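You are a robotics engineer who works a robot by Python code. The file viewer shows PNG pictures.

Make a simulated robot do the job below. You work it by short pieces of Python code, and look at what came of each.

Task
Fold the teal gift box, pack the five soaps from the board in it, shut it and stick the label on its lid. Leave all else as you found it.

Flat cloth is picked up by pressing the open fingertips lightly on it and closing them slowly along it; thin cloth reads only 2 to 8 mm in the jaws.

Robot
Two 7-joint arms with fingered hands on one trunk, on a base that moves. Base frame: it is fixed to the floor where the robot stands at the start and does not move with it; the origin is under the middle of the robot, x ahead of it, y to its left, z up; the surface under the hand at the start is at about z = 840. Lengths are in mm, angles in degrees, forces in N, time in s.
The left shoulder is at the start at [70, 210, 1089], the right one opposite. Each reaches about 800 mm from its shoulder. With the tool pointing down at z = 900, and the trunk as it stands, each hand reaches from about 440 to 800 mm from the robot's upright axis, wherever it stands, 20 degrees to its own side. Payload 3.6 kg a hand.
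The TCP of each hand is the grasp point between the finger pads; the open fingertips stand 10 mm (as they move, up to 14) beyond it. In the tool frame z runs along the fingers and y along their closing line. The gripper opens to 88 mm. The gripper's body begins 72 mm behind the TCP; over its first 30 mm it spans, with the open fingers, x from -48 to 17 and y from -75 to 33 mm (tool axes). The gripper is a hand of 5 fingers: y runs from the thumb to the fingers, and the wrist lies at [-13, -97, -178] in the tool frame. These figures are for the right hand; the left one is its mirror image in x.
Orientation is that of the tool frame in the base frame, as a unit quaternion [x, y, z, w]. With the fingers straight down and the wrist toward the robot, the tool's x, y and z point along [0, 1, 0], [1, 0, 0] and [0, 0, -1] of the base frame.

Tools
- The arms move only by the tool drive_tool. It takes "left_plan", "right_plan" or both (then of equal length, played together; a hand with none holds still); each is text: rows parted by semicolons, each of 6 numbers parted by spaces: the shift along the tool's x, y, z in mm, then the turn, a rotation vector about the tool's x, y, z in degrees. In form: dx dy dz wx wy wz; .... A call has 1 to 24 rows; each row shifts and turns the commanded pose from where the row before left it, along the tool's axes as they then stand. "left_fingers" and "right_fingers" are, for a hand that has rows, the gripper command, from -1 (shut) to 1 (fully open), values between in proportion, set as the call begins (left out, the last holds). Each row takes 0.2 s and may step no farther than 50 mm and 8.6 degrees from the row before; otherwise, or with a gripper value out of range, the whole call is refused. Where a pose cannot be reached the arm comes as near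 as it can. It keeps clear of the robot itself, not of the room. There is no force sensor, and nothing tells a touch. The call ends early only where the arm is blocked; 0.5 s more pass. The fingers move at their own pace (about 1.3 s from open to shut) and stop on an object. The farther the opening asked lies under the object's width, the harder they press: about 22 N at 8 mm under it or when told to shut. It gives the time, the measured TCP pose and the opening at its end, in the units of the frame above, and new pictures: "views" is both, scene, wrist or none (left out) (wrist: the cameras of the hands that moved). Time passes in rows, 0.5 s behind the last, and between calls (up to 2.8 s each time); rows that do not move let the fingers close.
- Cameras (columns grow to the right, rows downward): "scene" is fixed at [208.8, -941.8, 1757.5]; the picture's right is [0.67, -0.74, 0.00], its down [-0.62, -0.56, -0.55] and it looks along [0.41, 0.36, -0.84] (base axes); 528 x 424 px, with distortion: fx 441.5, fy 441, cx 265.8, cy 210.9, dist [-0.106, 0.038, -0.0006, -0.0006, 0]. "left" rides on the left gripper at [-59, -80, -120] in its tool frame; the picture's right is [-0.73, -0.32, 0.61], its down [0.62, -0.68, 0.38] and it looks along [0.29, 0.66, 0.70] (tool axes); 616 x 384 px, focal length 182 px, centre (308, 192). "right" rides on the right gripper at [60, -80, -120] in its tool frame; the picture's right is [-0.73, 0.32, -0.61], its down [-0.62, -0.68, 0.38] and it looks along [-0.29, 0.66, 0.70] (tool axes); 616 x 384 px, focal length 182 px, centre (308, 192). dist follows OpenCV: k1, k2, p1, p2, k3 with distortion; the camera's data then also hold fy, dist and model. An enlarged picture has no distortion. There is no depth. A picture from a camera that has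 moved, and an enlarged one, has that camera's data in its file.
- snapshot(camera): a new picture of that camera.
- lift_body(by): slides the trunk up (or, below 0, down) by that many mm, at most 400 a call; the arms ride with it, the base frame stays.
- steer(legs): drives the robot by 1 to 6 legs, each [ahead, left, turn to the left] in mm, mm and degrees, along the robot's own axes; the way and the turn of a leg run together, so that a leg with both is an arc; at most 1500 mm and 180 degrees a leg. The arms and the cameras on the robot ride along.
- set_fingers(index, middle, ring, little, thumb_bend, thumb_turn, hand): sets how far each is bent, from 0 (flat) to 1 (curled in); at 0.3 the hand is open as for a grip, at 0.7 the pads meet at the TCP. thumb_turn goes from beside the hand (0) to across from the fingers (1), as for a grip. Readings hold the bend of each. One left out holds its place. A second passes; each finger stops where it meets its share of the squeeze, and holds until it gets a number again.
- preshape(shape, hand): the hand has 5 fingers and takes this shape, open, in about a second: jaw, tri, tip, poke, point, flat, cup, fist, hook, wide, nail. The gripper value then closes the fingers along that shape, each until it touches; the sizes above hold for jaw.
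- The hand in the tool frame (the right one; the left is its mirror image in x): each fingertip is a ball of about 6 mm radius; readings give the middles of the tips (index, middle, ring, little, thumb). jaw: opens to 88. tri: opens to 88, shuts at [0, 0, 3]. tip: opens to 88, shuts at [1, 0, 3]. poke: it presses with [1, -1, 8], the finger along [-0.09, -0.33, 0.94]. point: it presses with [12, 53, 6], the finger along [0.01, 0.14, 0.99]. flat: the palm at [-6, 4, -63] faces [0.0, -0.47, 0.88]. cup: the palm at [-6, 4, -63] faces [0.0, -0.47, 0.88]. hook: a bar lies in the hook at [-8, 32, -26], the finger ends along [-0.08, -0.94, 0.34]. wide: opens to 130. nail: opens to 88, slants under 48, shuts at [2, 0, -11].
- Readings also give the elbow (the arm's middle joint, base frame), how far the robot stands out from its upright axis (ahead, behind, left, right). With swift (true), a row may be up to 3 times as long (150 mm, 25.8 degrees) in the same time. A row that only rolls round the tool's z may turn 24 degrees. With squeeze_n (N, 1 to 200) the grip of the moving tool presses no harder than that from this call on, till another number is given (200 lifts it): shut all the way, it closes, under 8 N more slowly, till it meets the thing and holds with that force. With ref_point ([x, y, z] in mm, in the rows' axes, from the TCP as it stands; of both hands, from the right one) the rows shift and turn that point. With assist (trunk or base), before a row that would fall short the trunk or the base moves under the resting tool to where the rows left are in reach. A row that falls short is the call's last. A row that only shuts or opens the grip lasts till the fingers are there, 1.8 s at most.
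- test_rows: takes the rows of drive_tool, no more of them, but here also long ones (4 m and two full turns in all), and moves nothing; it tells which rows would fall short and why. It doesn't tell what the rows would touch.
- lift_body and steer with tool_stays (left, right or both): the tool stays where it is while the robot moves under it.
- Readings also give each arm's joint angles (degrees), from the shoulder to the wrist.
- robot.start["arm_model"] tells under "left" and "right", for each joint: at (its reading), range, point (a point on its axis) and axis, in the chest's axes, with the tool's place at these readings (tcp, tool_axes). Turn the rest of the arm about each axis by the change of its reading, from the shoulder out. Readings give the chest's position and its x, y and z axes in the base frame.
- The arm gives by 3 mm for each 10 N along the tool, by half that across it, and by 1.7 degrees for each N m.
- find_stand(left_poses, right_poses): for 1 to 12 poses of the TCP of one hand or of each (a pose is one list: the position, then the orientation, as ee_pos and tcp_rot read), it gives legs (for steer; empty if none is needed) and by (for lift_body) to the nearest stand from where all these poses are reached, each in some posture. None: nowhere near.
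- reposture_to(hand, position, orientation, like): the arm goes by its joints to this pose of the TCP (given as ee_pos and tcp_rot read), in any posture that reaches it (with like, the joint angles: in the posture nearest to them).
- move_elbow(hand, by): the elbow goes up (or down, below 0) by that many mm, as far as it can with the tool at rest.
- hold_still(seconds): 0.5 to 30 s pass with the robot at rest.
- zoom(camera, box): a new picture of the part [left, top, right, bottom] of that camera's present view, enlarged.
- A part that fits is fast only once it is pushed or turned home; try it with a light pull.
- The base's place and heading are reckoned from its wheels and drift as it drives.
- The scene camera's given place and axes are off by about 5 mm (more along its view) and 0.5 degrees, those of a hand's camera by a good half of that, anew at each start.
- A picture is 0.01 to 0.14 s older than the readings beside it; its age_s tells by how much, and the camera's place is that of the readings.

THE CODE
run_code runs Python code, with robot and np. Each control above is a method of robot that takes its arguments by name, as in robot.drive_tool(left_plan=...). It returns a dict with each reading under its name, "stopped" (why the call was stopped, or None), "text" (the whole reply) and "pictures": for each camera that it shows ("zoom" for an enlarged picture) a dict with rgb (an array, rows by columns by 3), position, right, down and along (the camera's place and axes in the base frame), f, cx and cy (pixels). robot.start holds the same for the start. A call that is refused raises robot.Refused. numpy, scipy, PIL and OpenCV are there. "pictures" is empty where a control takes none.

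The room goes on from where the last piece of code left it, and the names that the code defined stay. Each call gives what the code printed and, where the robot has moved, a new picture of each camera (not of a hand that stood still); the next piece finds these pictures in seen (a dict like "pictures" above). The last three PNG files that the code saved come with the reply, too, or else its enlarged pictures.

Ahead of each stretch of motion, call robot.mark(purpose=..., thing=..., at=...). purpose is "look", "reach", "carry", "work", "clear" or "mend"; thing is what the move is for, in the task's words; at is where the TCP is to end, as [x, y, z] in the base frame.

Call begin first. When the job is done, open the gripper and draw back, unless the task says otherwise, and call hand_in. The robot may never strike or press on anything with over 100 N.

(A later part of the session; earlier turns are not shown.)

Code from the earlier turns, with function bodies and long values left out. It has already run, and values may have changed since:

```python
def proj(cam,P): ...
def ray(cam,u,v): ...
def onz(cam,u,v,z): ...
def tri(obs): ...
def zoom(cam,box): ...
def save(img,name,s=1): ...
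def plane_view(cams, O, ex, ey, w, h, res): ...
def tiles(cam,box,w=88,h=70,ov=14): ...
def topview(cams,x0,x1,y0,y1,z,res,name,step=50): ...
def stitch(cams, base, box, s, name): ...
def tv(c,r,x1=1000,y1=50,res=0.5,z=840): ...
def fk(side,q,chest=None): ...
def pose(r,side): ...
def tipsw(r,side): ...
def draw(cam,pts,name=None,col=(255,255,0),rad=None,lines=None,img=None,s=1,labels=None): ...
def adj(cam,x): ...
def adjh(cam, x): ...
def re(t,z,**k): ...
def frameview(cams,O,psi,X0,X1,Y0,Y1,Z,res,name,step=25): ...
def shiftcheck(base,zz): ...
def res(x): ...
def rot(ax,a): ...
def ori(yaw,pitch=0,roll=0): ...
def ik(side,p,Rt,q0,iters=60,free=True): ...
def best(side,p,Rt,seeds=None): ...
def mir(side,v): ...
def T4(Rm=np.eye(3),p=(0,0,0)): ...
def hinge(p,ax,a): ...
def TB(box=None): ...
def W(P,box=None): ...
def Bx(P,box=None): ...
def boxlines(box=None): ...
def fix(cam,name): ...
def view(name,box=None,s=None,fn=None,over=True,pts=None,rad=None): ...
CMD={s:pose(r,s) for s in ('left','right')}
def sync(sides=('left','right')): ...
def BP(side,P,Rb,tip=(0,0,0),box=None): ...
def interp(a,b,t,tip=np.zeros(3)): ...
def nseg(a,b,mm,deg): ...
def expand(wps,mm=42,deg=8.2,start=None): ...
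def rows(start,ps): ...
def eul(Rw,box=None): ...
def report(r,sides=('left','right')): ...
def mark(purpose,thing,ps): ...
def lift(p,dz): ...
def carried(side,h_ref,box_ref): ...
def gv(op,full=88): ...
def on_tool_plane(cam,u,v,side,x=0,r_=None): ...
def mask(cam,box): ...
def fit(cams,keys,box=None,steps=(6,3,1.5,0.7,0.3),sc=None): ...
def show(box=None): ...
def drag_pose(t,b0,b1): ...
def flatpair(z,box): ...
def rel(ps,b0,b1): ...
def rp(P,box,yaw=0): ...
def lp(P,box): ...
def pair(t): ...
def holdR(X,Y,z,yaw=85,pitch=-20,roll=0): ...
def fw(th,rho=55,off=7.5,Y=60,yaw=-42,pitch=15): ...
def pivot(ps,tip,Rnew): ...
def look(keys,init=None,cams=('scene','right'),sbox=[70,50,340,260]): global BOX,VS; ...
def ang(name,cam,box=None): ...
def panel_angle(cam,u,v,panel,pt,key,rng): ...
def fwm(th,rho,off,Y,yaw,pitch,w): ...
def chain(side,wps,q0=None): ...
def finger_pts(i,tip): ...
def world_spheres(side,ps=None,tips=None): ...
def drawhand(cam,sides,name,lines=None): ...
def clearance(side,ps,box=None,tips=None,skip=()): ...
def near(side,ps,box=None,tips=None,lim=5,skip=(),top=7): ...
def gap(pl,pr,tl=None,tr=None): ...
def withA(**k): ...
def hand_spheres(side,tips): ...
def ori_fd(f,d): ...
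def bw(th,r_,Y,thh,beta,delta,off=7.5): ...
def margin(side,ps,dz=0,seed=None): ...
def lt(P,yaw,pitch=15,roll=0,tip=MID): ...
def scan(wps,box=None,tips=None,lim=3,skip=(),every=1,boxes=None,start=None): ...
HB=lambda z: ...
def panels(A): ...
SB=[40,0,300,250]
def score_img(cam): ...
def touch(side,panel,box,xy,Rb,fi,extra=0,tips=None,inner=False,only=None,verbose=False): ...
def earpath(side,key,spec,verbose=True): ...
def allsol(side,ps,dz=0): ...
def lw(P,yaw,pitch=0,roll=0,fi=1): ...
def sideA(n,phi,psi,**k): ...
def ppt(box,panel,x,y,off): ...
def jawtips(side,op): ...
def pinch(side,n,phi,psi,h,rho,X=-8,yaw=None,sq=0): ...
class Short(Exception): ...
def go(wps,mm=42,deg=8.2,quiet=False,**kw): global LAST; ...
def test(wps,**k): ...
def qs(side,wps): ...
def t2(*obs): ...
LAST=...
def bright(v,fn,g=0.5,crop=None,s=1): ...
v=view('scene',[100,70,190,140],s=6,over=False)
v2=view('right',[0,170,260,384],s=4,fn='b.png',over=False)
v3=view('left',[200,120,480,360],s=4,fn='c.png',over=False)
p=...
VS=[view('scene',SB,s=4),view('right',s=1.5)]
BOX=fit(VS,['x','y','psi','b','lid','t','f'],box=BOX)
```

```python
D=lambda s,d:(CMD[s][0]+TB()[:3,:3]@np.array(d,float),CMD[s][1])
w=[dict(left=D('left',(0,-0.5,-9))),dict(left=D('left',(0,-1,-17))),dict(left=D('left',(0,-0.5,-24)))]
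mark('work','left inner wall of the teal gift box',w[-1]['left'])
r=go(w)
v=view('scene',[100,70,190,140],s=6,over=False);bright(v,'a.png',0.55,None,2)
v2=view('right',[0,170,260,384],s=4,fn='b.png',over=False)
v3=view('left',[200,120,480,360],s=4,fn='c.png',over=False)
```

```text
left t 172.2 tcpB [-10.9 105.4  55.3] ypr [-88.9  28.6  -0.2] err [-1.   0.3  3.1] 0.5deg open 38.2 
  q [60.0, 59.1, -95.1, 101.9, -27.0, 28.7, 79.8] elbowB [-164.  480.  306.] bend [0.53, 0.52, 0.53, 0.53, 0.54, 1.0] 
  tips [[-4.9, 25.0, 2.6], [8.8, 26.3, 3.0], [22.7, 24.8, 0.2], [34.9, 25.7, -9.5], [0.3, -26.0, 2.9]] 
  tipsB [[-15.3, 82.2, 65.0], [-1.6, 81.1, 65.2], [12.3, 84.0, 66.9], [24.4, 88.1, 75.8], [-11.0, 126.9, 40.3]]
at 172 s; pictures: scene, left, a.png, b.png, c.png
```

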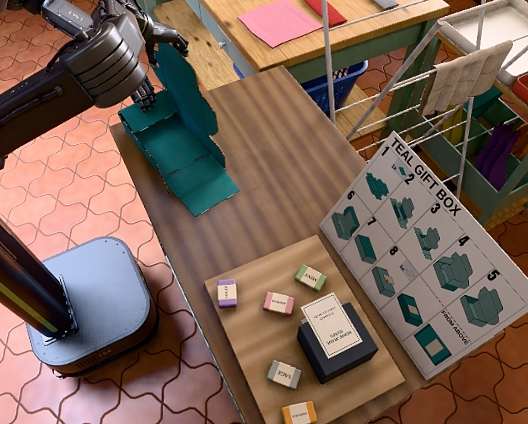

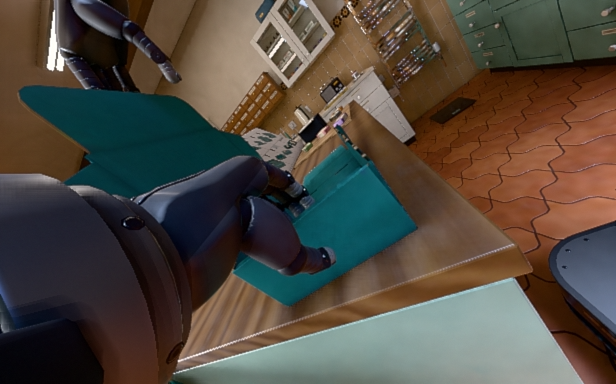

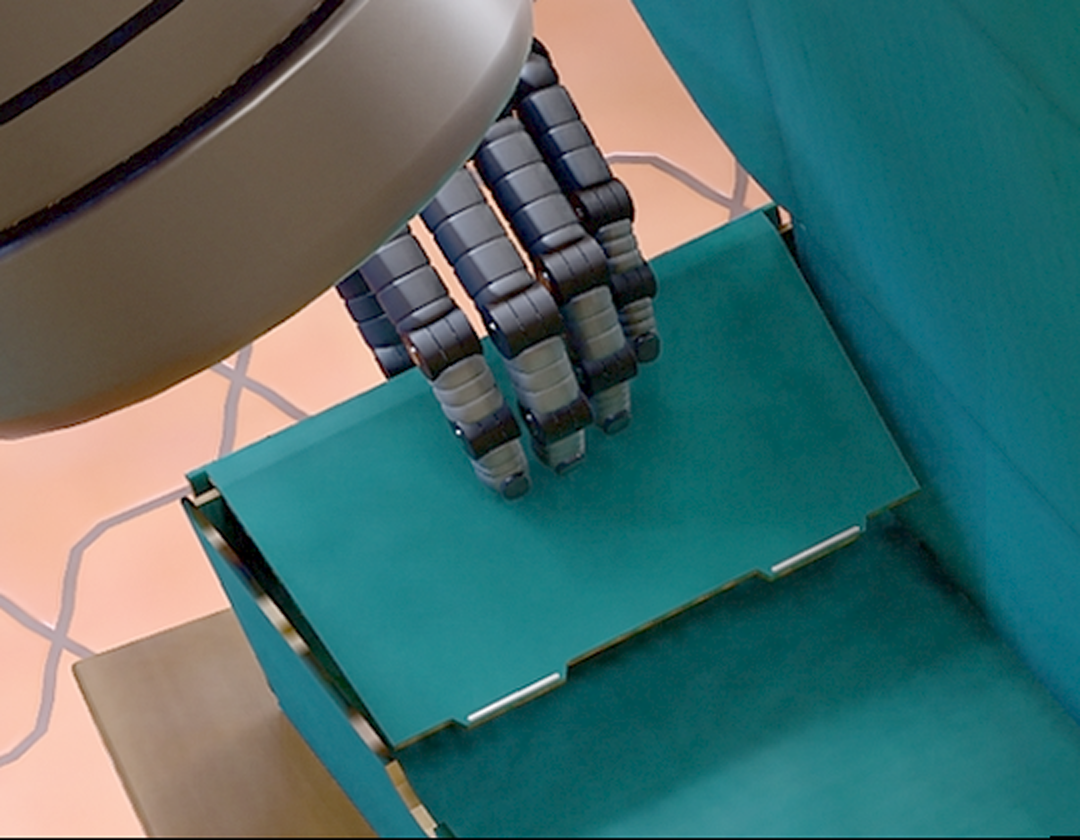

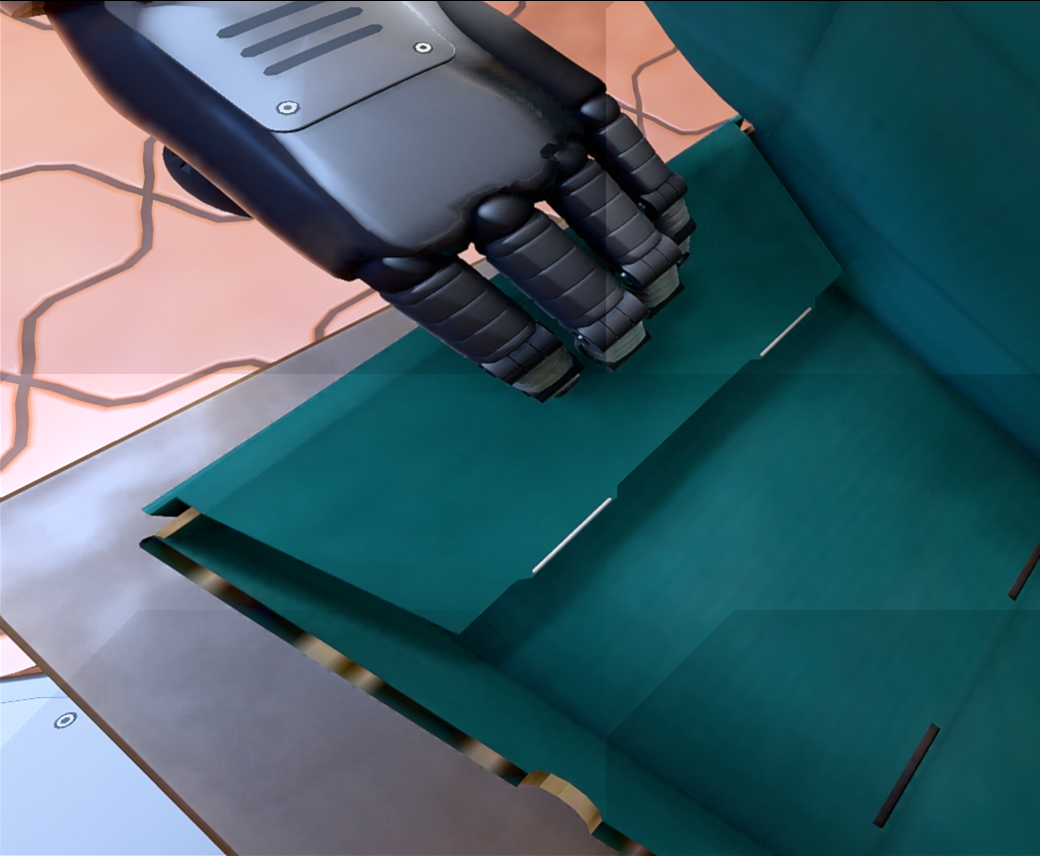

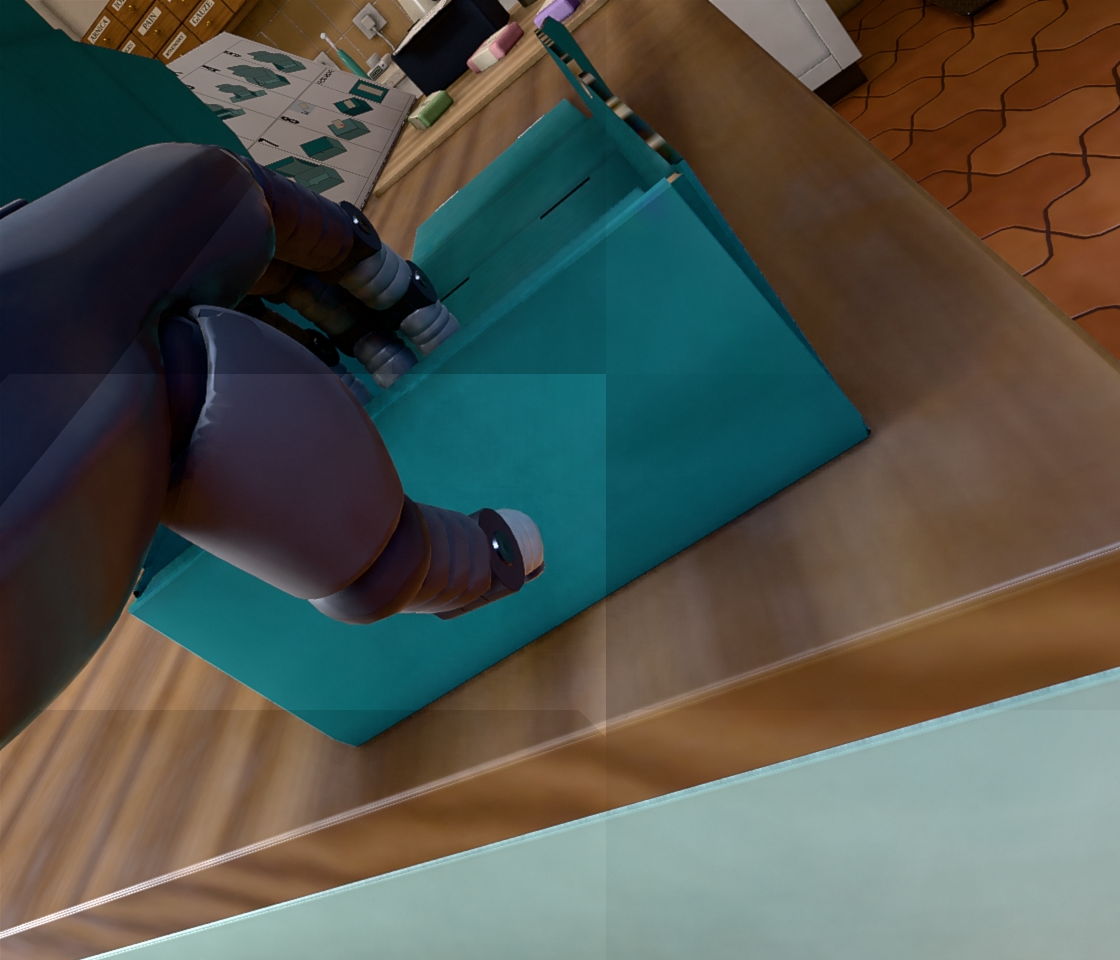

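```python
def LP(Y,Z,pitch,X=-9,yaw=-89): return BP('left',(X,Y,Z),ori(yaw,pitch))
bb=withA(b=85,lid=7.5)
for Y,Z,pit,op in ((105,49,17,27),(106,45,4,20),(107.5,43,-8,12)):
    print(near('left',LP(Y,Z,pit),bb,jawtips('left',op),lim=15,skip=('iL','oL','sL','efL','ebL')),gap(LP(Y,Z,pit),CMD['right'],jawtips('left',op),None))
mark('work','left inner wall of the teal gift box',LP(106,45,4))
r=go([dict(left=LP(105,49,17),n=2)],left_fingers=gv(28,130),quiet=True)
r=go([dict(left=LP(106,45,4),n=2)],left_fingers=gv(19,130))
v=view('scene',[100,70,190,140],s=6,over=False);bright(v,'a.png',0.55,None,2)
v2=view('right',[0,170,260,384],s=4,over=False);bright(v2,'b.png',0.6)
v3=view('left',[200,120,480,360],s=4,fn='c.png',over=False)
```

```text
(163, 'palm', 'thumbtip')
 (153, 'flange', 'thumbtip')
 (118, 'wrist', 'thumb1')
left t 174.4 tcpB [ -9.9 108.1  44.9] ypr [-89.    4.4  -0. ] err [-0.9  2.1 -0.1] 0.4deg open 28.3 
  q [96.7, 45.1, -134.6, 108.1, -52.6, 15.1, 122.0] elbowB [-95. 421. 404.] bend [0.57, 0.56, 0.56, 0.6, 0.59, 1.0] 
  tips [[-5.2, 20.0, 2.8], [9.2, 20.8, 3.2], [23.6, 22.6, 0.0], [35.1, 19.1, -10.0], [-0.2, -14.5, 0.9]] 
  tipsB [[-14.8, 87.9, 43.6], [-0.4, 87.3, 43.3], [14.1, 86.0, 46.6], [25.5, 90.4, 56.3], [-10.4, 122.5, 42.9]]
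at 174 s; pictures: scene, left, a.png, b.png, c.png
```

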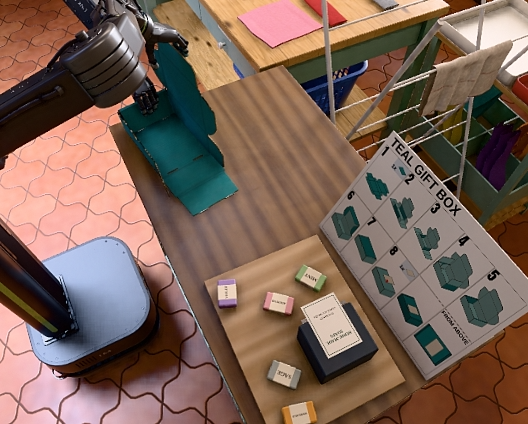

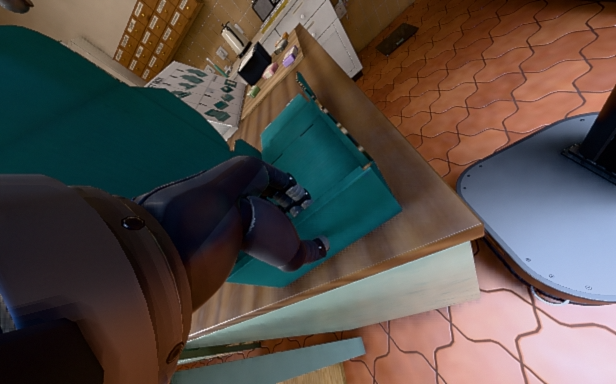

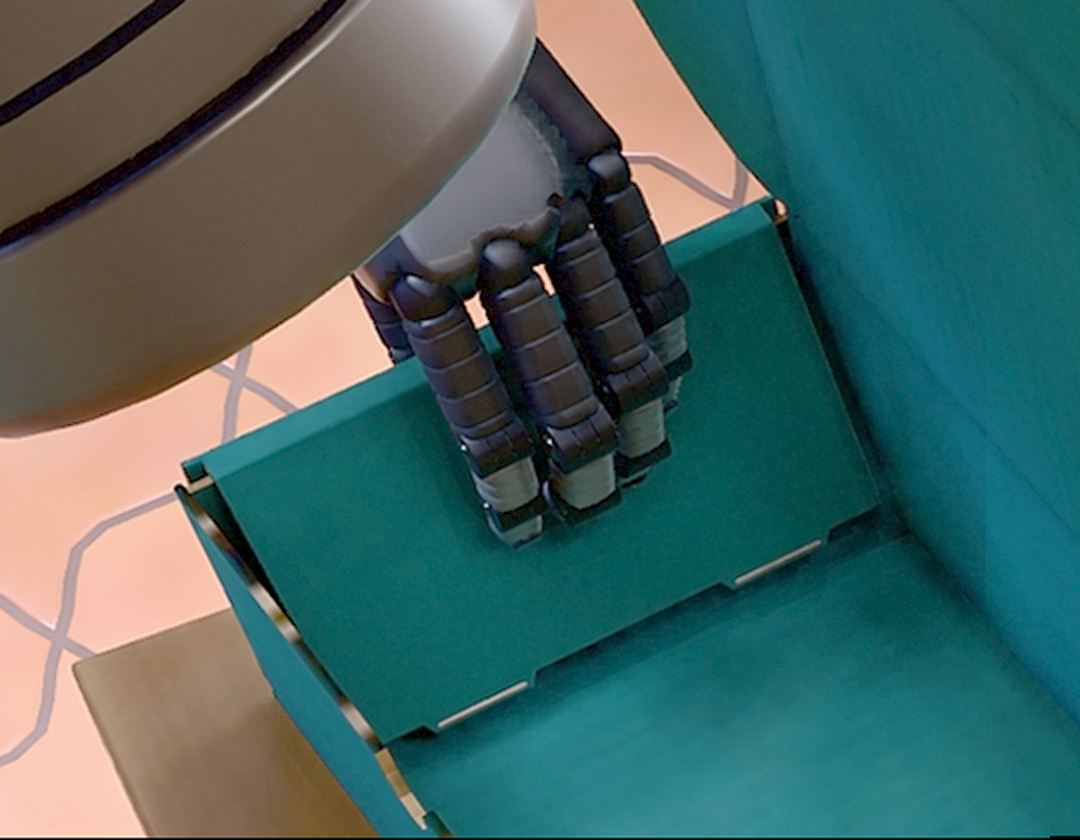

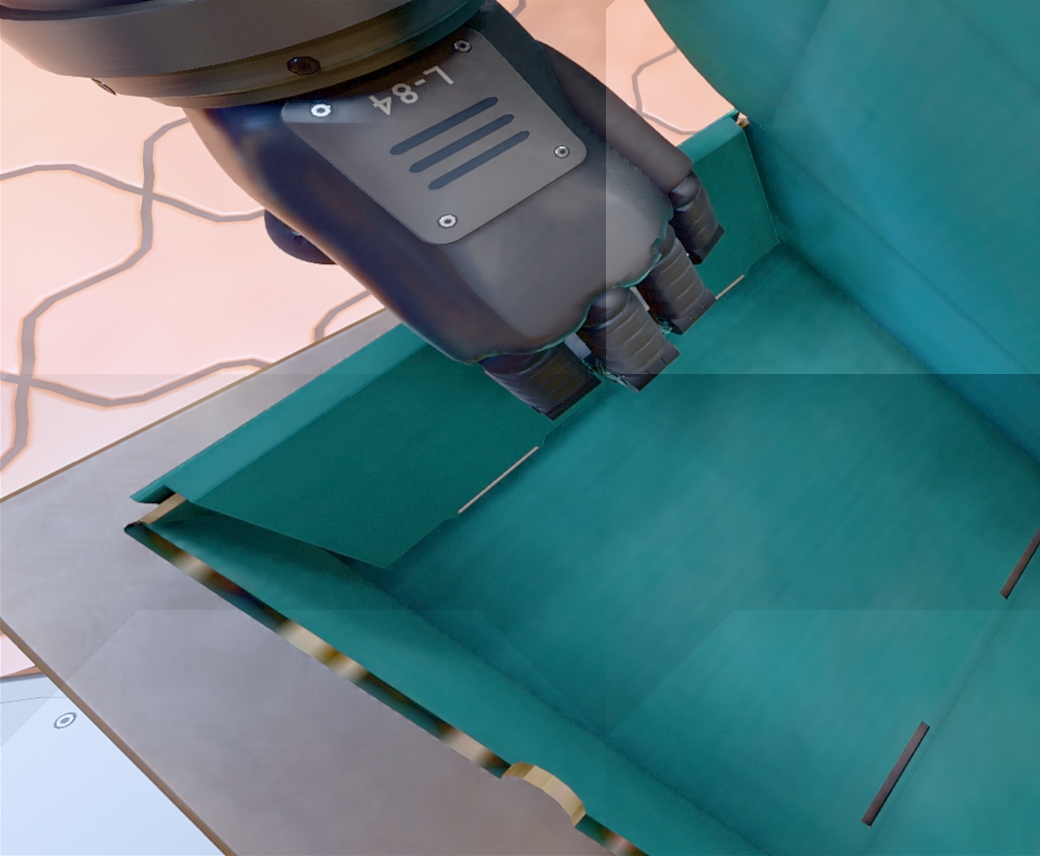

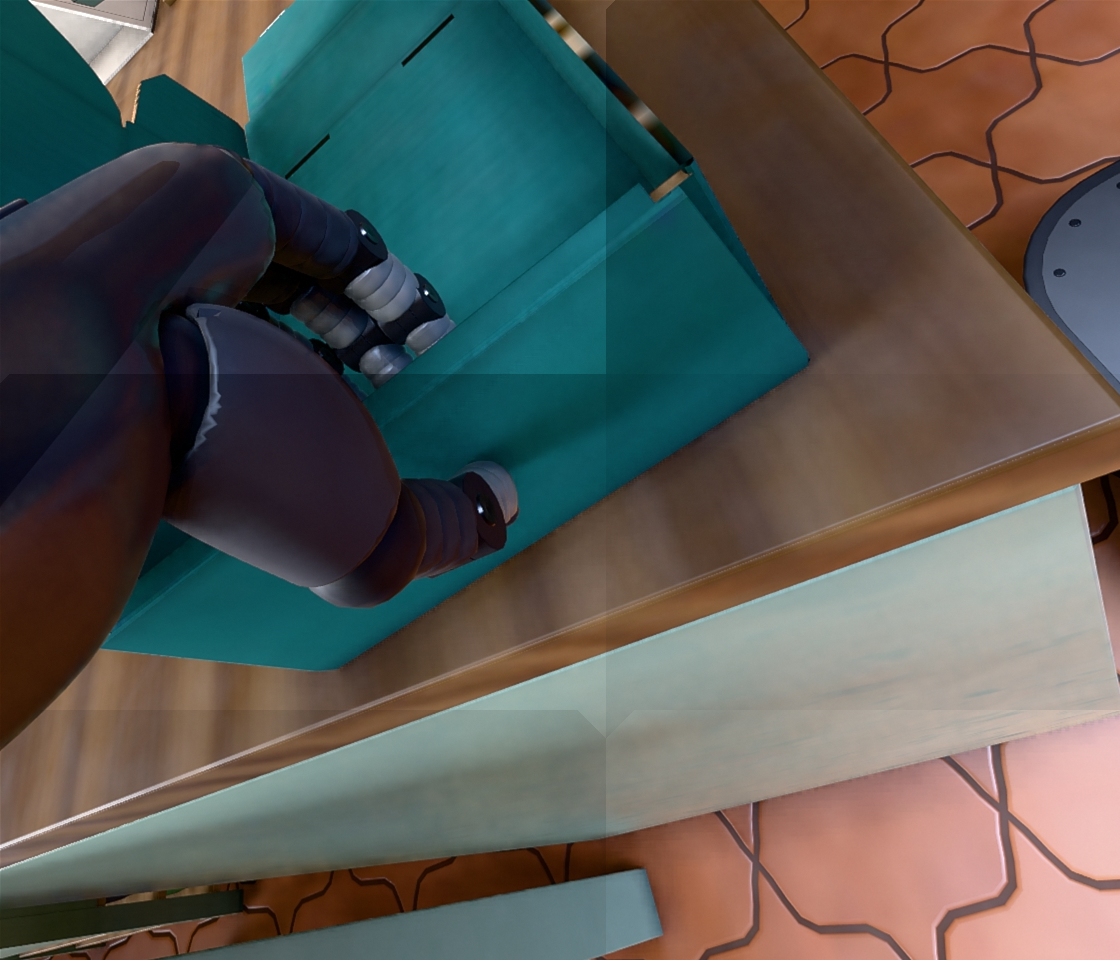

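```python
bb=withA(b=85,lid=7.5,oL=88,sL=88,iL=88)
for Y,Z,pit,op in ((106,36,-3,24),(107,30,-8,14),(108,28,-8,10)):
    print(near('left',LP(Y,Z,pit),bb,jawtips('left',op),lim=12,skip=('efL','ebL')),gap(LP(Y,Z,pit),CMD['right'],jawtips('left',op),None))
w=[dict(left=LP(105.5,36,-3),n=2),dict(left=LP(106.5,29,-8),n=3)]
if test(w):
    mark('work','left inner wall of the teal gift box',w[-1]['left'])
    r=go(w,left_fingers=-1)
    print(r['text'][:600])
    v=view('scene',[100,70,190,140],s=6,over=False);bright(v,'a.png',0.55,None,2)
    v2=view('right',[0,170,260,384],s=4,over=False);bright(v2,'b.png',0.6)
    v3=view('left',[200,120,480,360],s=4,fn='c.png',over=False)
```

```text
thumbtip/oL 3, littletip/iL 8, middletip/iL 8, ringtip/iL 8, indextip/iL 8, thumbtip/iL 11 (136, 'wrist', 'thumb1')
thumbtip/oL -1, middletip/iL 1, indextip/iL 1, ringtip/iL 1, littletip/iL 2, thumb0/oL 6, thumb0/sL 6 (121, 'wrist', 'thumb1')
middletip/iL -2, indextip/iL -2, ringtip/iL -2, thumbtip/oL -2, littletip/iL -1, thumb0/oL 4, thumb0/sL 4 (122, 'wrist', 'thumb1')
left 5 rows: every row is in reach
left t 176.2 tcpB [-10.8 105.1  39.3] ypr [-89.   -7.5   0.3] err [-1.8 -1.4 10.3] 0.6deg open 22.7 
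  q [105.9, 30.0, -146.9, 107.0, -61.4, 12.0, 142.8] elbowB [-70. 354. 452.] bend [0.65, 0.62, 0.63, 0.64, 0.61, 1.0] 
  tips [[-4.7, 13.5, 1.4], [10.0, 15.0, 2.4], [22.9, 15.0, -0.8], [36.9, 13.6, -10.2], [0.4, -13.9, 2.0]] 
  tipsB [[-15.2, 91.8, 36.1], [-0.5, 90.7, 35.0], [12.4, 90.5, 38.3], [26.3, 90.9, 47.8], [-10.7, 119.1, 39.1]]
t: 176.2
left_ee_pos: [658.0, -83.3, 879.1]
left_tcp_rot: [0.993, -0.095, 0.009, -0.065]
left_opening: 22.7
left_shape: wide
left_bend: [0.65, 0.62, 0.63, 0.64, 0.61, 1.0]
left_fingertips: [[-4.7, 13.5, 1.4], [10.0, 15.0, 2.4], [22.9, 15.0, -0.8], [36.9, 13.6, -10.2], [0.4, -13.9, 2.0]]
left_joint angles: [105.9, 30.0, -146.9, 107.0, -61.4, 12.0, 142.8]
left_elbow: [652.2, 172.5, 1291.8]
right_ee_pos: [695.6, -198.8, 1097.7]
right_tcp_rot: [0.725, 0.689, 0.009, 0.012]
right_opening: 50.7
right_shape: jaw
right_bend: [0.47, 0.47, 0.47, 0.48, 0.47, 0.99]
right_fingertips: [[5.7, 31.2, 3.8], [-9.
at 176 s; pictures: scene, left, a.png, b.png, c.png
```

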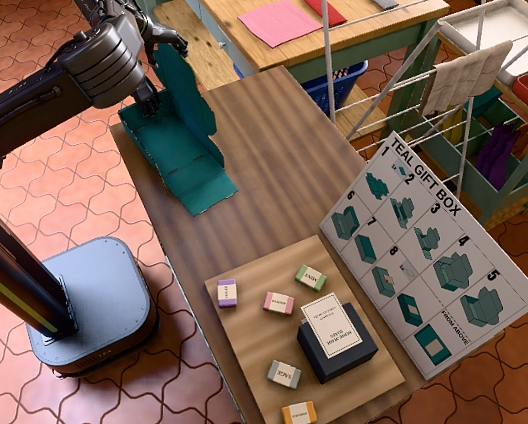

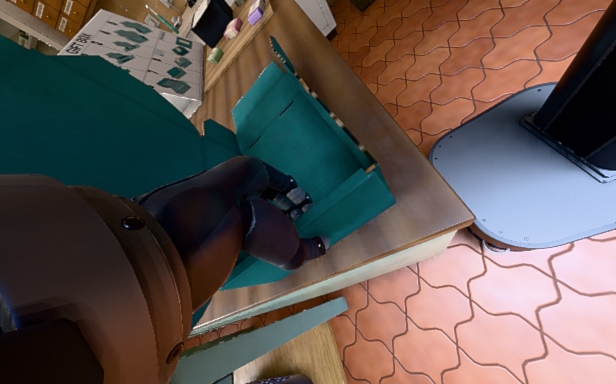

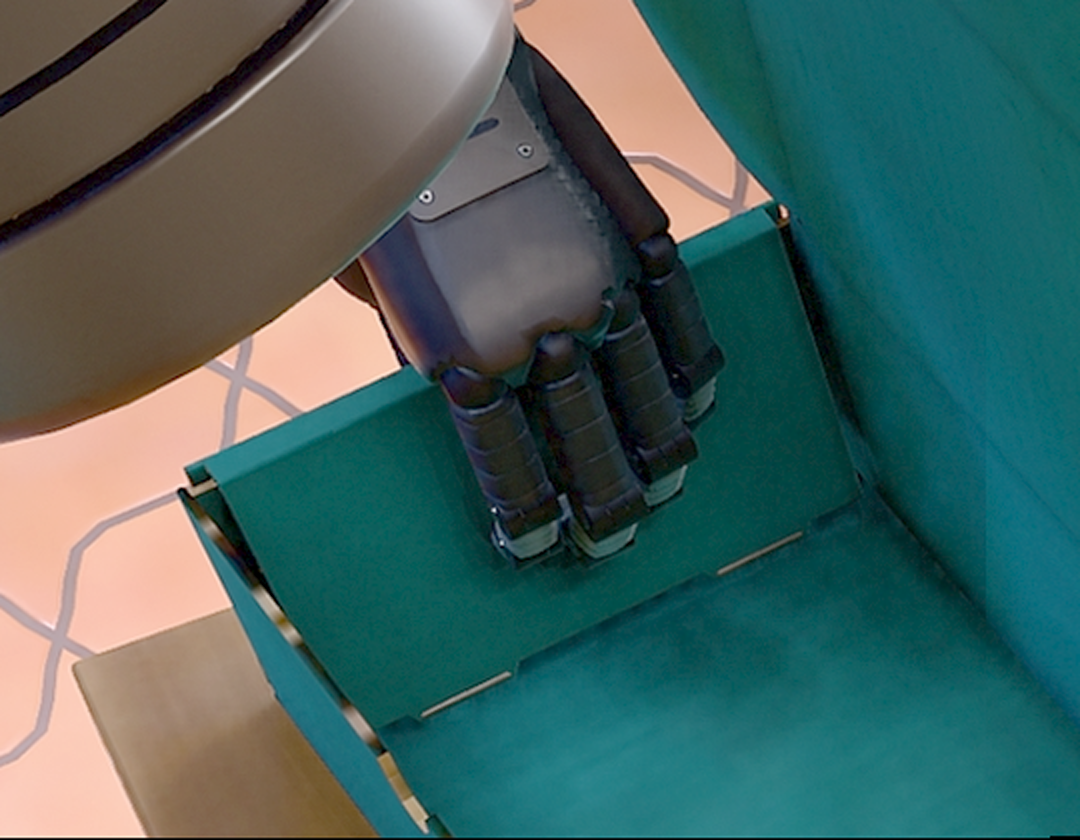

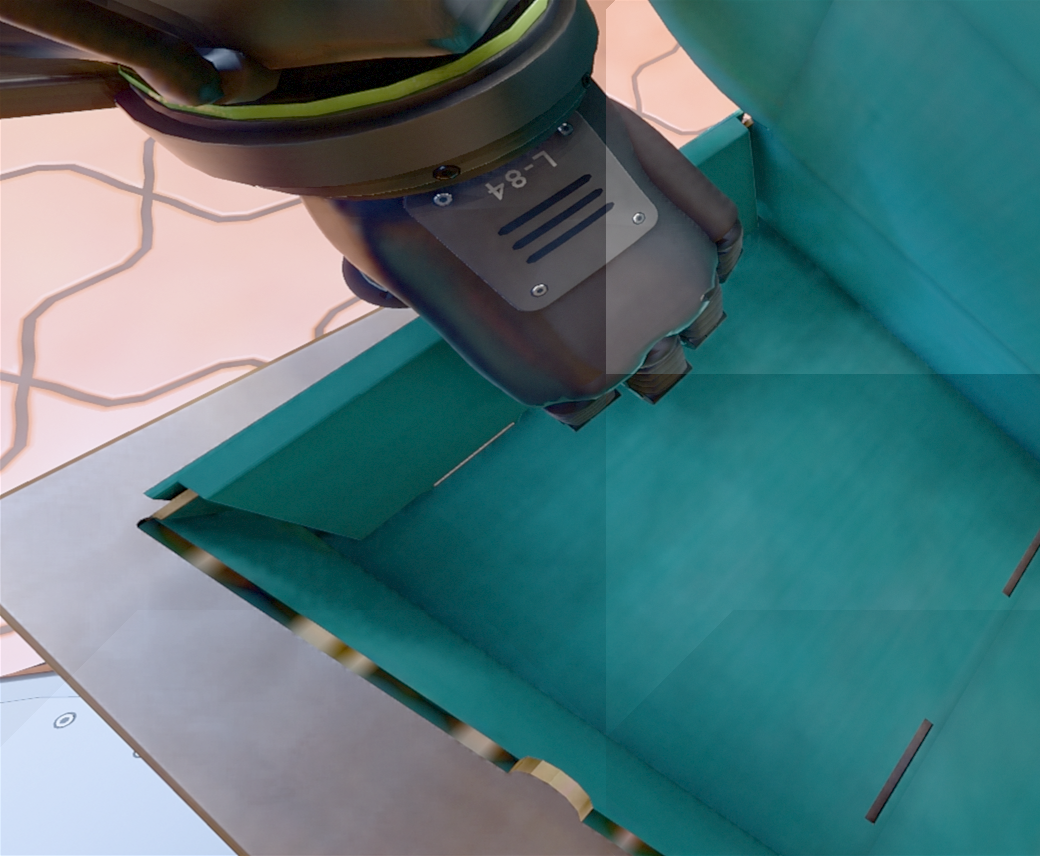

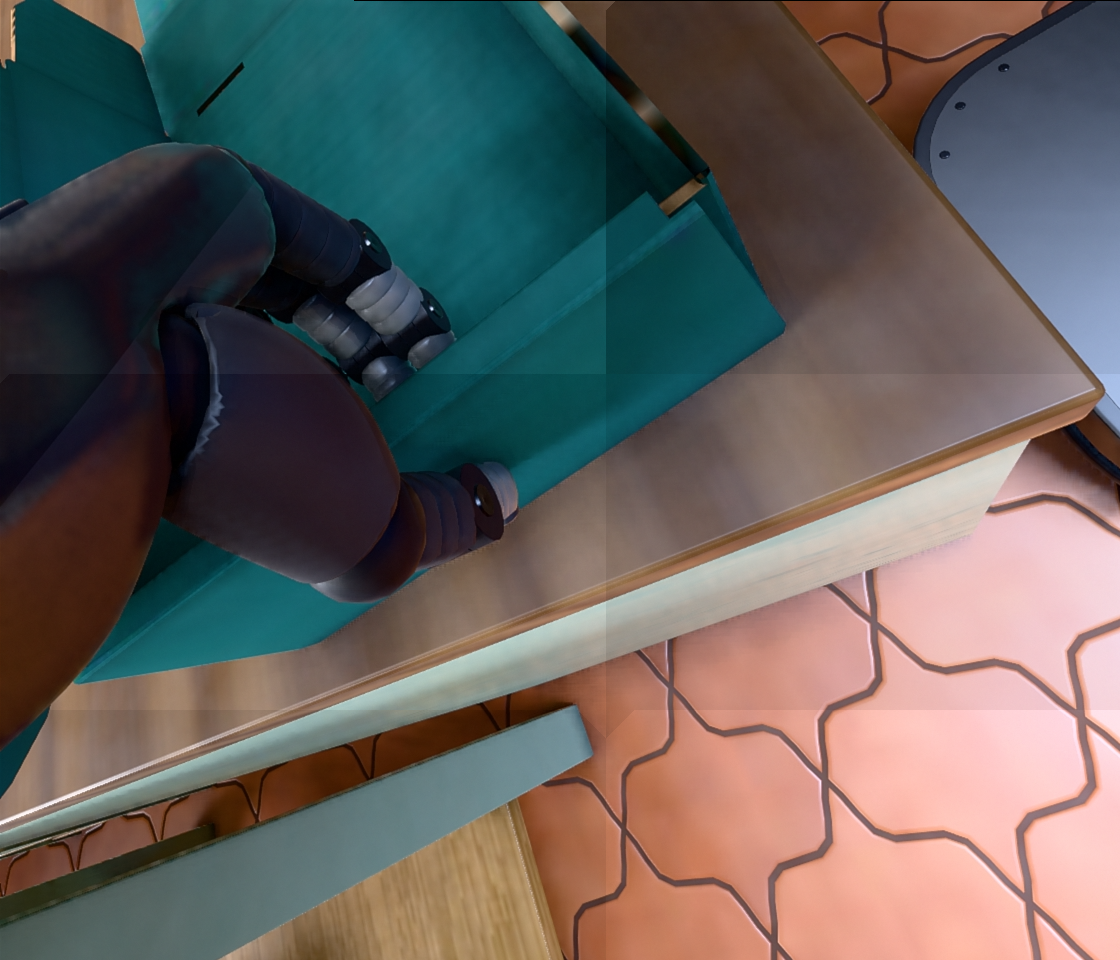

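```python
for nm,obs in dict(tipF=[(v,385/2,728/2),(v2,362,540)],tabF0=[(v,423/2,716/2),(v2,435,485)],tabF1=[(v,510/2,674/2),(v2,514,424)],topF=[(v,185/2,468/2),(v3,703,206),(v2,145,494)],hinF=[(v,215/2,481/2),(v3,648,192),(v2,199,495)],fwTop=[(v,178/2,491/2),(v3,708,176),(v2,138,523)],topB=[(v,771/2,196/2),(v2,742,112),(v3,75,682)]).items():
    P,e=t2(*obs);print(nm,Bx(P).round(1),e)
print('slotR',[Bx(onz(v2,*p,842.8)).round(1) for p in ((871,821),(930,720))],[Bx(onz(v3,*p,842.8)).round(1) for p in ((199,113),(243,64))])
print('botF',Bx(onz(v3,786,330,840.5)))
z=view('scene',[125,105,180,140],s=6,over=False);bright(z,'a.png',0.5,None,3)
z2=view('right',[70,260,150,320],s=6,over=False);bright(z2,'b.png',0.5,None,2)
```

```text
tipF [-65.6  84.8   6.6] [9.8, 24.4]
tabF0 [-51.7  86.    1.7] [0.5, 1.3]
tabF1 [-29.1  85.5   2.1] [0.4, 1.1]
topF [-76.2 116.4  72. ] [2.3, 6.7, 10.4]
hinF [-72.1 109.3  71.8] [2.9, 9.6, 10.9]
fwTop [-80.1 112.3  70.5] [2.2, 10.1, 12.1]
topB [ 73.7 115.8  72.9] [2.9, 1.0, 8.1]
slotR [array([ -56.4, -106.2,    3. ]), array([ -25.3, -105.6,    3. ])] [array([  52.8, -104.8,    3. ]), array([  23. , -105.7,    3. ])]
botF [-74.52 115.32   0.7 ]
at 176 s; pictures: a.png, b.png
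```

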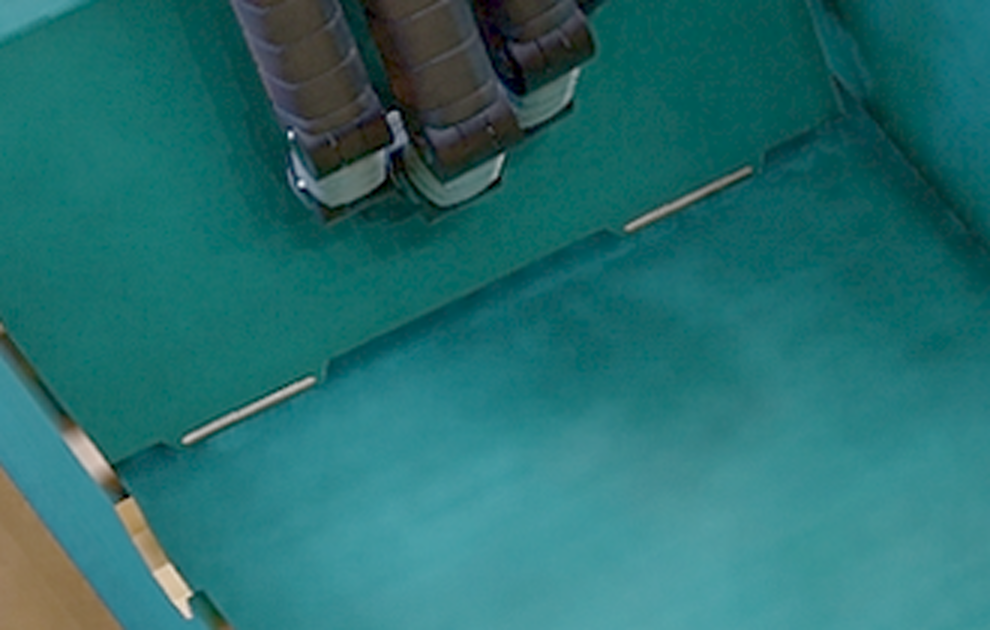

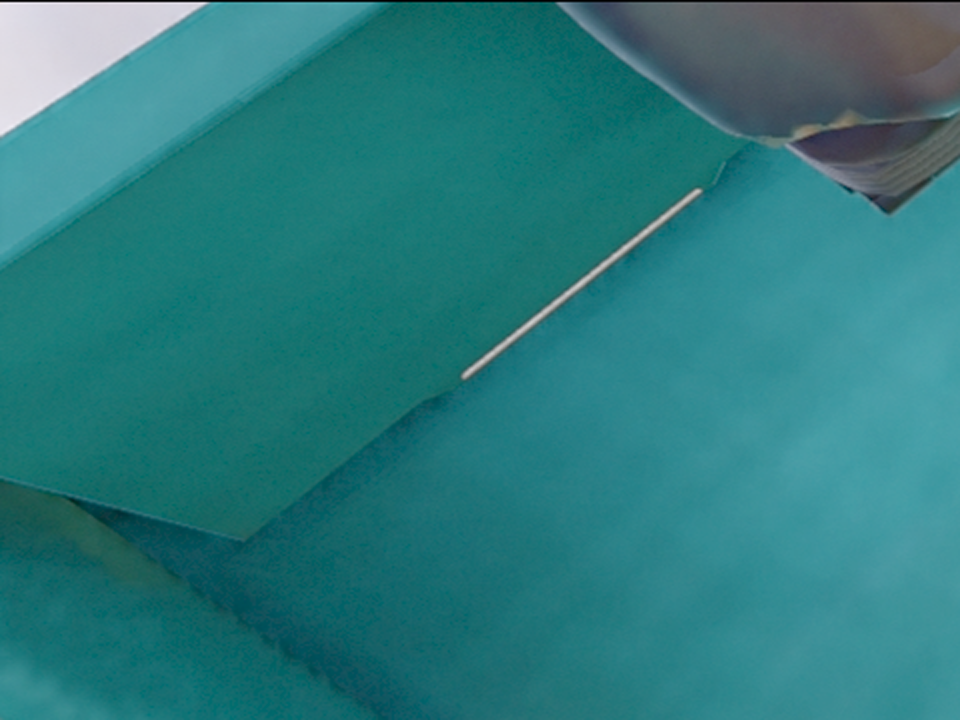

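```python
bb=withA(b=85,lid=7.5,oL=88,sL=85,iL=80)
for Y,Z,pit,op in ((104,22,0,33),(104,20,3,33),(104,20,6,33)):
    print(near('left',LP(Y,Z,pit),bb,jawtips('left',op),lim=14,skip=('efL','ebL')))
bb2=withA(b=85,lid=7.5,oL=89,sL=90,iL=90)
for Y,Z,pit,op in ((108,22,0,10),(108,21,3,10),(108,21,6,10)):
    print(near('left',LP(Y,Z,pit),bb2,jawtips('left',op),lim=14,skip=('efL','ebL')))
mark('work','left inner wall of the teal gift box',LP(108,23,2))
r=go([dict(left=LP(105,33,-5)),dict(left=LP(104,21,2),n=3)],left_fingers=gv(33,130))
r=go([dict(left=LP(105.5,22,2),n=2),dict(left=LP(108,23.5,2),n=3)],left_fingers=-1)
print([l for l in r['text'].split('\n') if not l.startswith(('left_','right_'))])
v=view('scene',[100,70,190,140],s=6,over=False);bright(v,'a.png',0.55,None,2)
v2=view('right',[0,170,260,384],s=4,over=False);bright(v2,'b.png',0.6)
v3=view('left',[200,120,480,360],s=4,fn='c.png',over=False)
```

```text
middletip/iL 1, indextip/iL 2, ringtip/iL 2, palm/iL 3, littletip/iL 3, palm/sL 3, thumbtip/oL 6
palm/iL -1, palm/sL -0, middletip/iL 1, indextip/iL 2, ringtip/iL 2, littletip/iL 3, little1/iL 4
palm/iL -3, palm/sL -2, little1/iL 1, palm/oL 2, middletip/iL 2, little1/sL 2, ringtip/iL 2
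thumbtip/oL -1, littletip/iL -1, palm/sL -0, palm/iL 0, ringtip/iL 1, middletip/iL 1, indextip/iL 1
palm/sL -3, palm/iL -2, littletip/iL -2, thumbtip/oL -1, little1/sL 1, palm/oL 1, ringtip/iL 1
palm/sL -4, palm/iL -2, littletip/iL -2, thumbtip/oL -2, little1/iL -1, palm/oL -1, little1/sL -1
left t 177.7 tcpB [-10.6 105.4  23.5] ypr [-89.3   1.9  -0.2] err [-1.6  1.4  2.5] 0.3deg open 33.8 
  q [93.2, 42.3, -134.0, 105.1, -59.3, 14.8, 127.9] elbowB [-89. 411. 394.] bend [0.59, 0.57, 0.58, 0.6, 0.53, 1.0] 
  tips [[-3.8, 19.6, 1.7], [9.4, 21.8, 1.5], [23.1, 20.3, 0.1], [36.4, 18.7, -10.1], [-0.5, -19.9, 1.0]] 
  tipsB [[-14.1, 85.7, 22.4], [-0.9, 83.7, 22.7], [12.8, 85.4, 24.0], [26.1, 87.5, 34.1], [-11.3, 125.3, 21.9]]
left t 180.1 tcpB [-11.2 109.6  25.2] ypr [-89.5   1.9  -0.2] err [-2.2  1.6  1.7] 0.5deg open 10.2 
  q [93.4, 43.2, -134.0, 105.6, -59.2, 15.2, 127.3] elbowB [-89. 411. 392.] bend [0.66, 0.66, 0.66, 0.67, 0.67, 1.0] 
  tips [[-5.8, 11.8, 2.8], [8.4, 11.4, 3.3], [22.5, 12.1, -0.9], [37.2, 10.9, -11.2], [-0.4, -5.3, 0.7]] 
  tipsB [[-16.9, 97.6, 22.8], [-2.8, 98.1, 22.2], [11.4, 97.7, 26.4], [26.1, 99.4, 36.6], [-11.7, 114.8, 24.3]]
['t: 180.1', "left joints allow a turn about the tool's z of: [280.0, 0.0]", 'trunk travel left (down, up): [-775.0, 165.0]', 'robot x, y, heading: [213.3, -36.4, -20.2]', 'stands out: [568.0, 267.0, 484.0, 360.0]', 'chest position: [216.6, -40.6, 1239.7]', 'chest axes: [[0.9388, -0.3445, -0.0031], [0.3445, 0.9388, -0.0006], [0.0031, -0.0005, 1.0]]']
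at 180 s; pictures: scene, left, a.png, b.png, c.png
```

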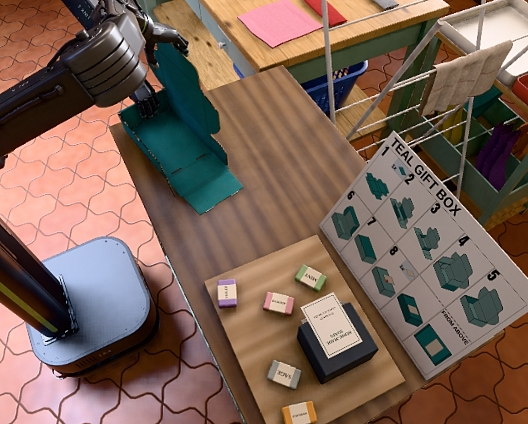

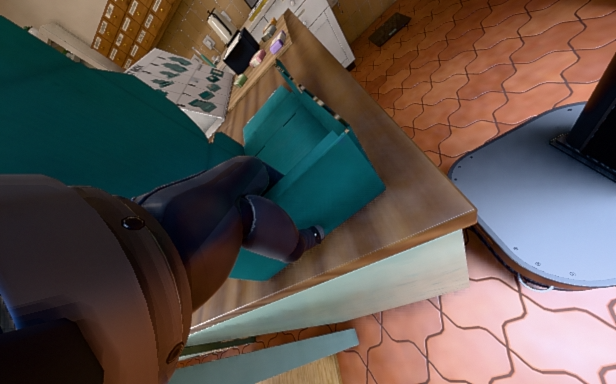

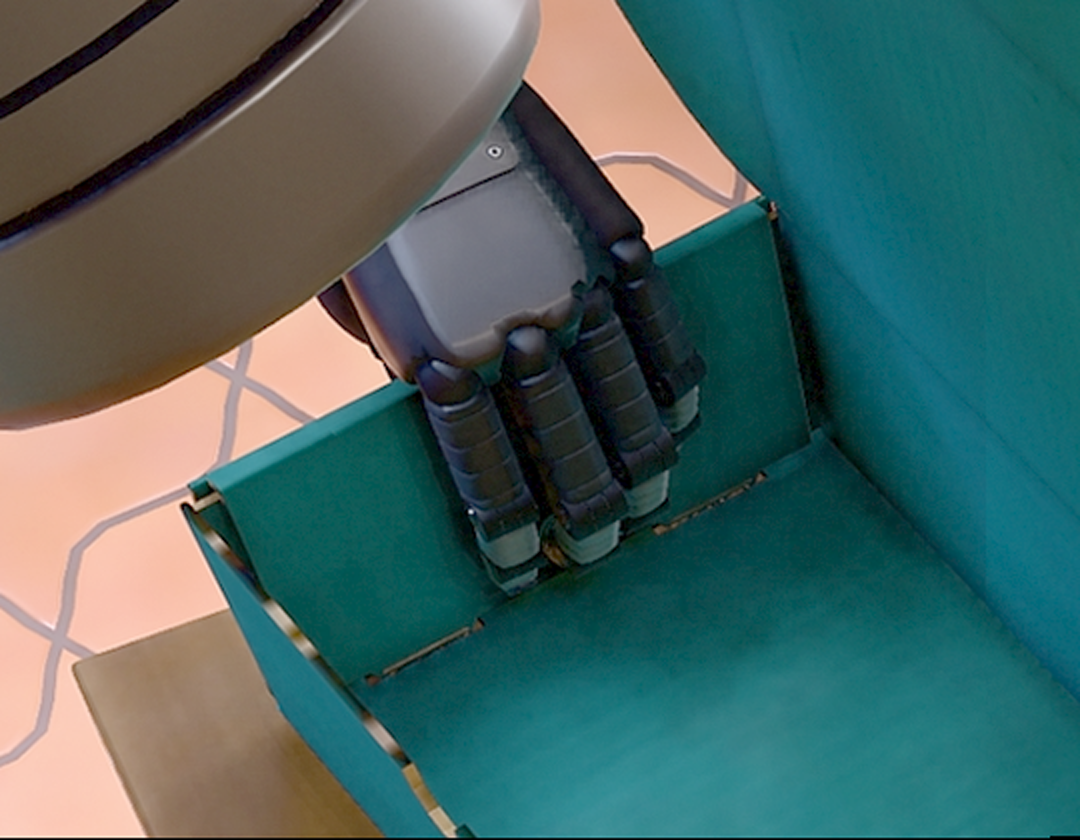

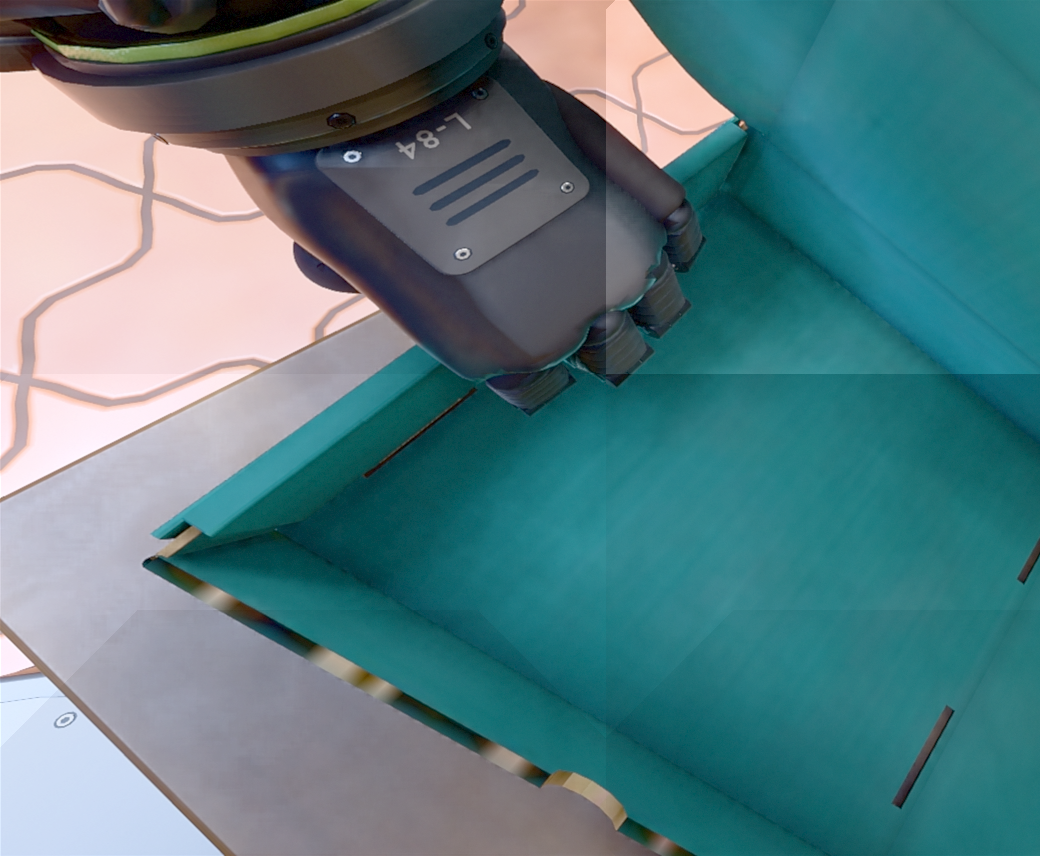

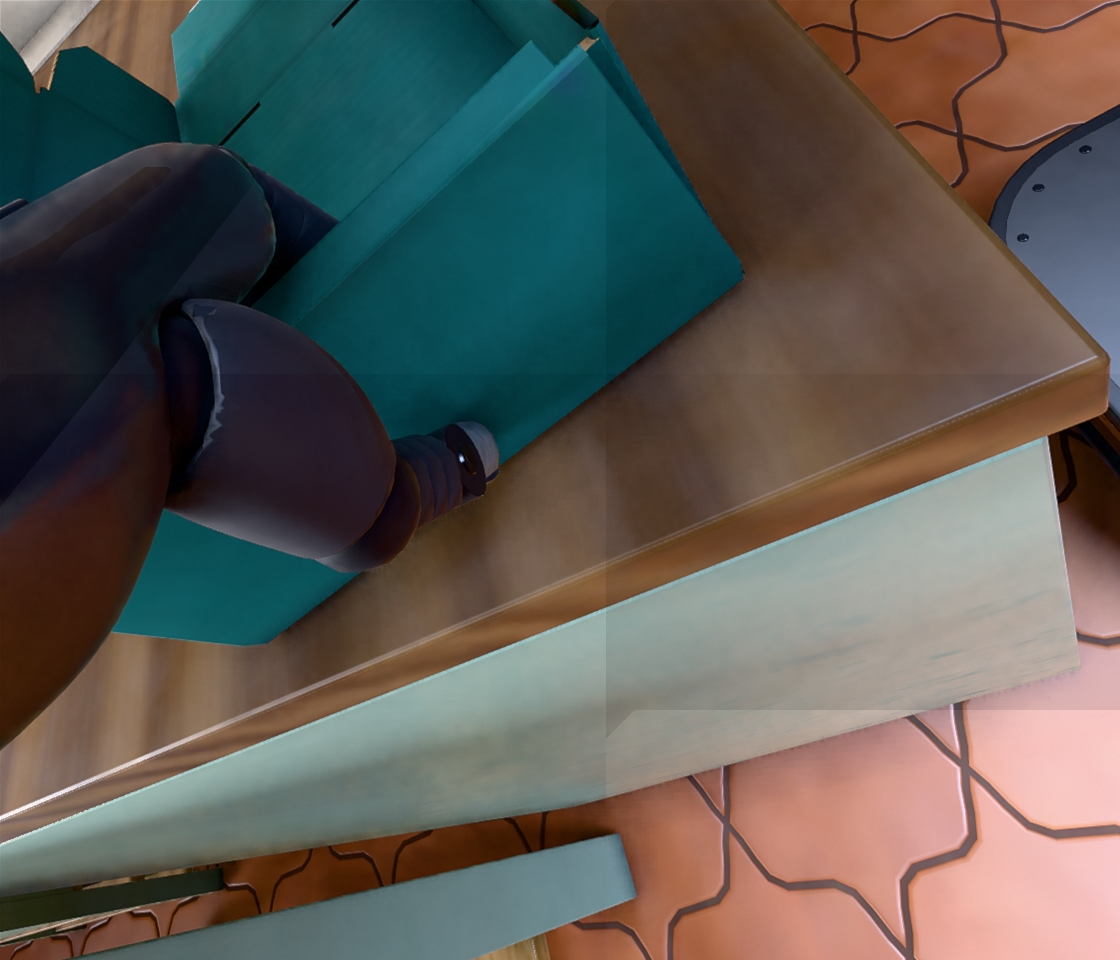

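```python
z=view('scene',[120,100,180,135],s=6,over=False);bright(z,'a.png',0.5,None,3)
p=D('left',(0,0,-7))
mark('work','left inner wall of the teal gift box (press top down)',p)
r=go([dict(left=p,n=2)])
print([l for l in r['text'].split('\n') if not l.startswith(('left_','right_'))])
z=view('scene',[120,100,180,135],s=6,over=False);bright(z,'b.png',0.5,None,3)
z2=view('right',[30,250,130,320],s=6,over=False);bright(z2,'c.png',0.5,None,2)
```

```text
left t 180.9 tcpB [-11.8 110.3  20.5] ypr [-89.4   2.1  -0.1] err [-2.8  2.3  4. ] 0.4deg open 9.4 
  q [92.4, 43.1, -133.5, 105.0, -59.1, 15.0, 126.7] elbowB [-91. 413. 389.] bend [0.67, 0.67, 0.67, 0.68, 0.67, 1.0] 
  tips [[-5.4, 9.6, 2.4], [10.2, 10.7, 3.3], [23.9, 11.2, -1.2], [37.2, 10.9, -11.2], [-0.7, -6.0, 0.8]] 
  tipsB [[-17.1, 100.5, 18.5], [-1.5, 99.6, 17.6], [12.2, 99.4, 22.0], [25.5, 100.2, 32.0], [-12.6, 116.2, 19.5]]
['t: 180.9', "left joints allow a turn about the tool's z of: [280.0, 0.0]", 'trunk travel left (down, up): [-775.0, 165.0]', 'robot x, y, heading: [213.3, -36.4, -20.1]', 'stands out: [567.0, 267.0, 484.0, 360.0]', 'chest position: [216.8, -39.6, 1239.7]', 'chest axes: [[0.9388, -0.3445, -0.0022], [0.3445, 0.9388, -0.0006], [0.0023, -0.0002, 1.0]]']
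at 181 s; pictures: scene, left, a.png, b.png, c.png
```

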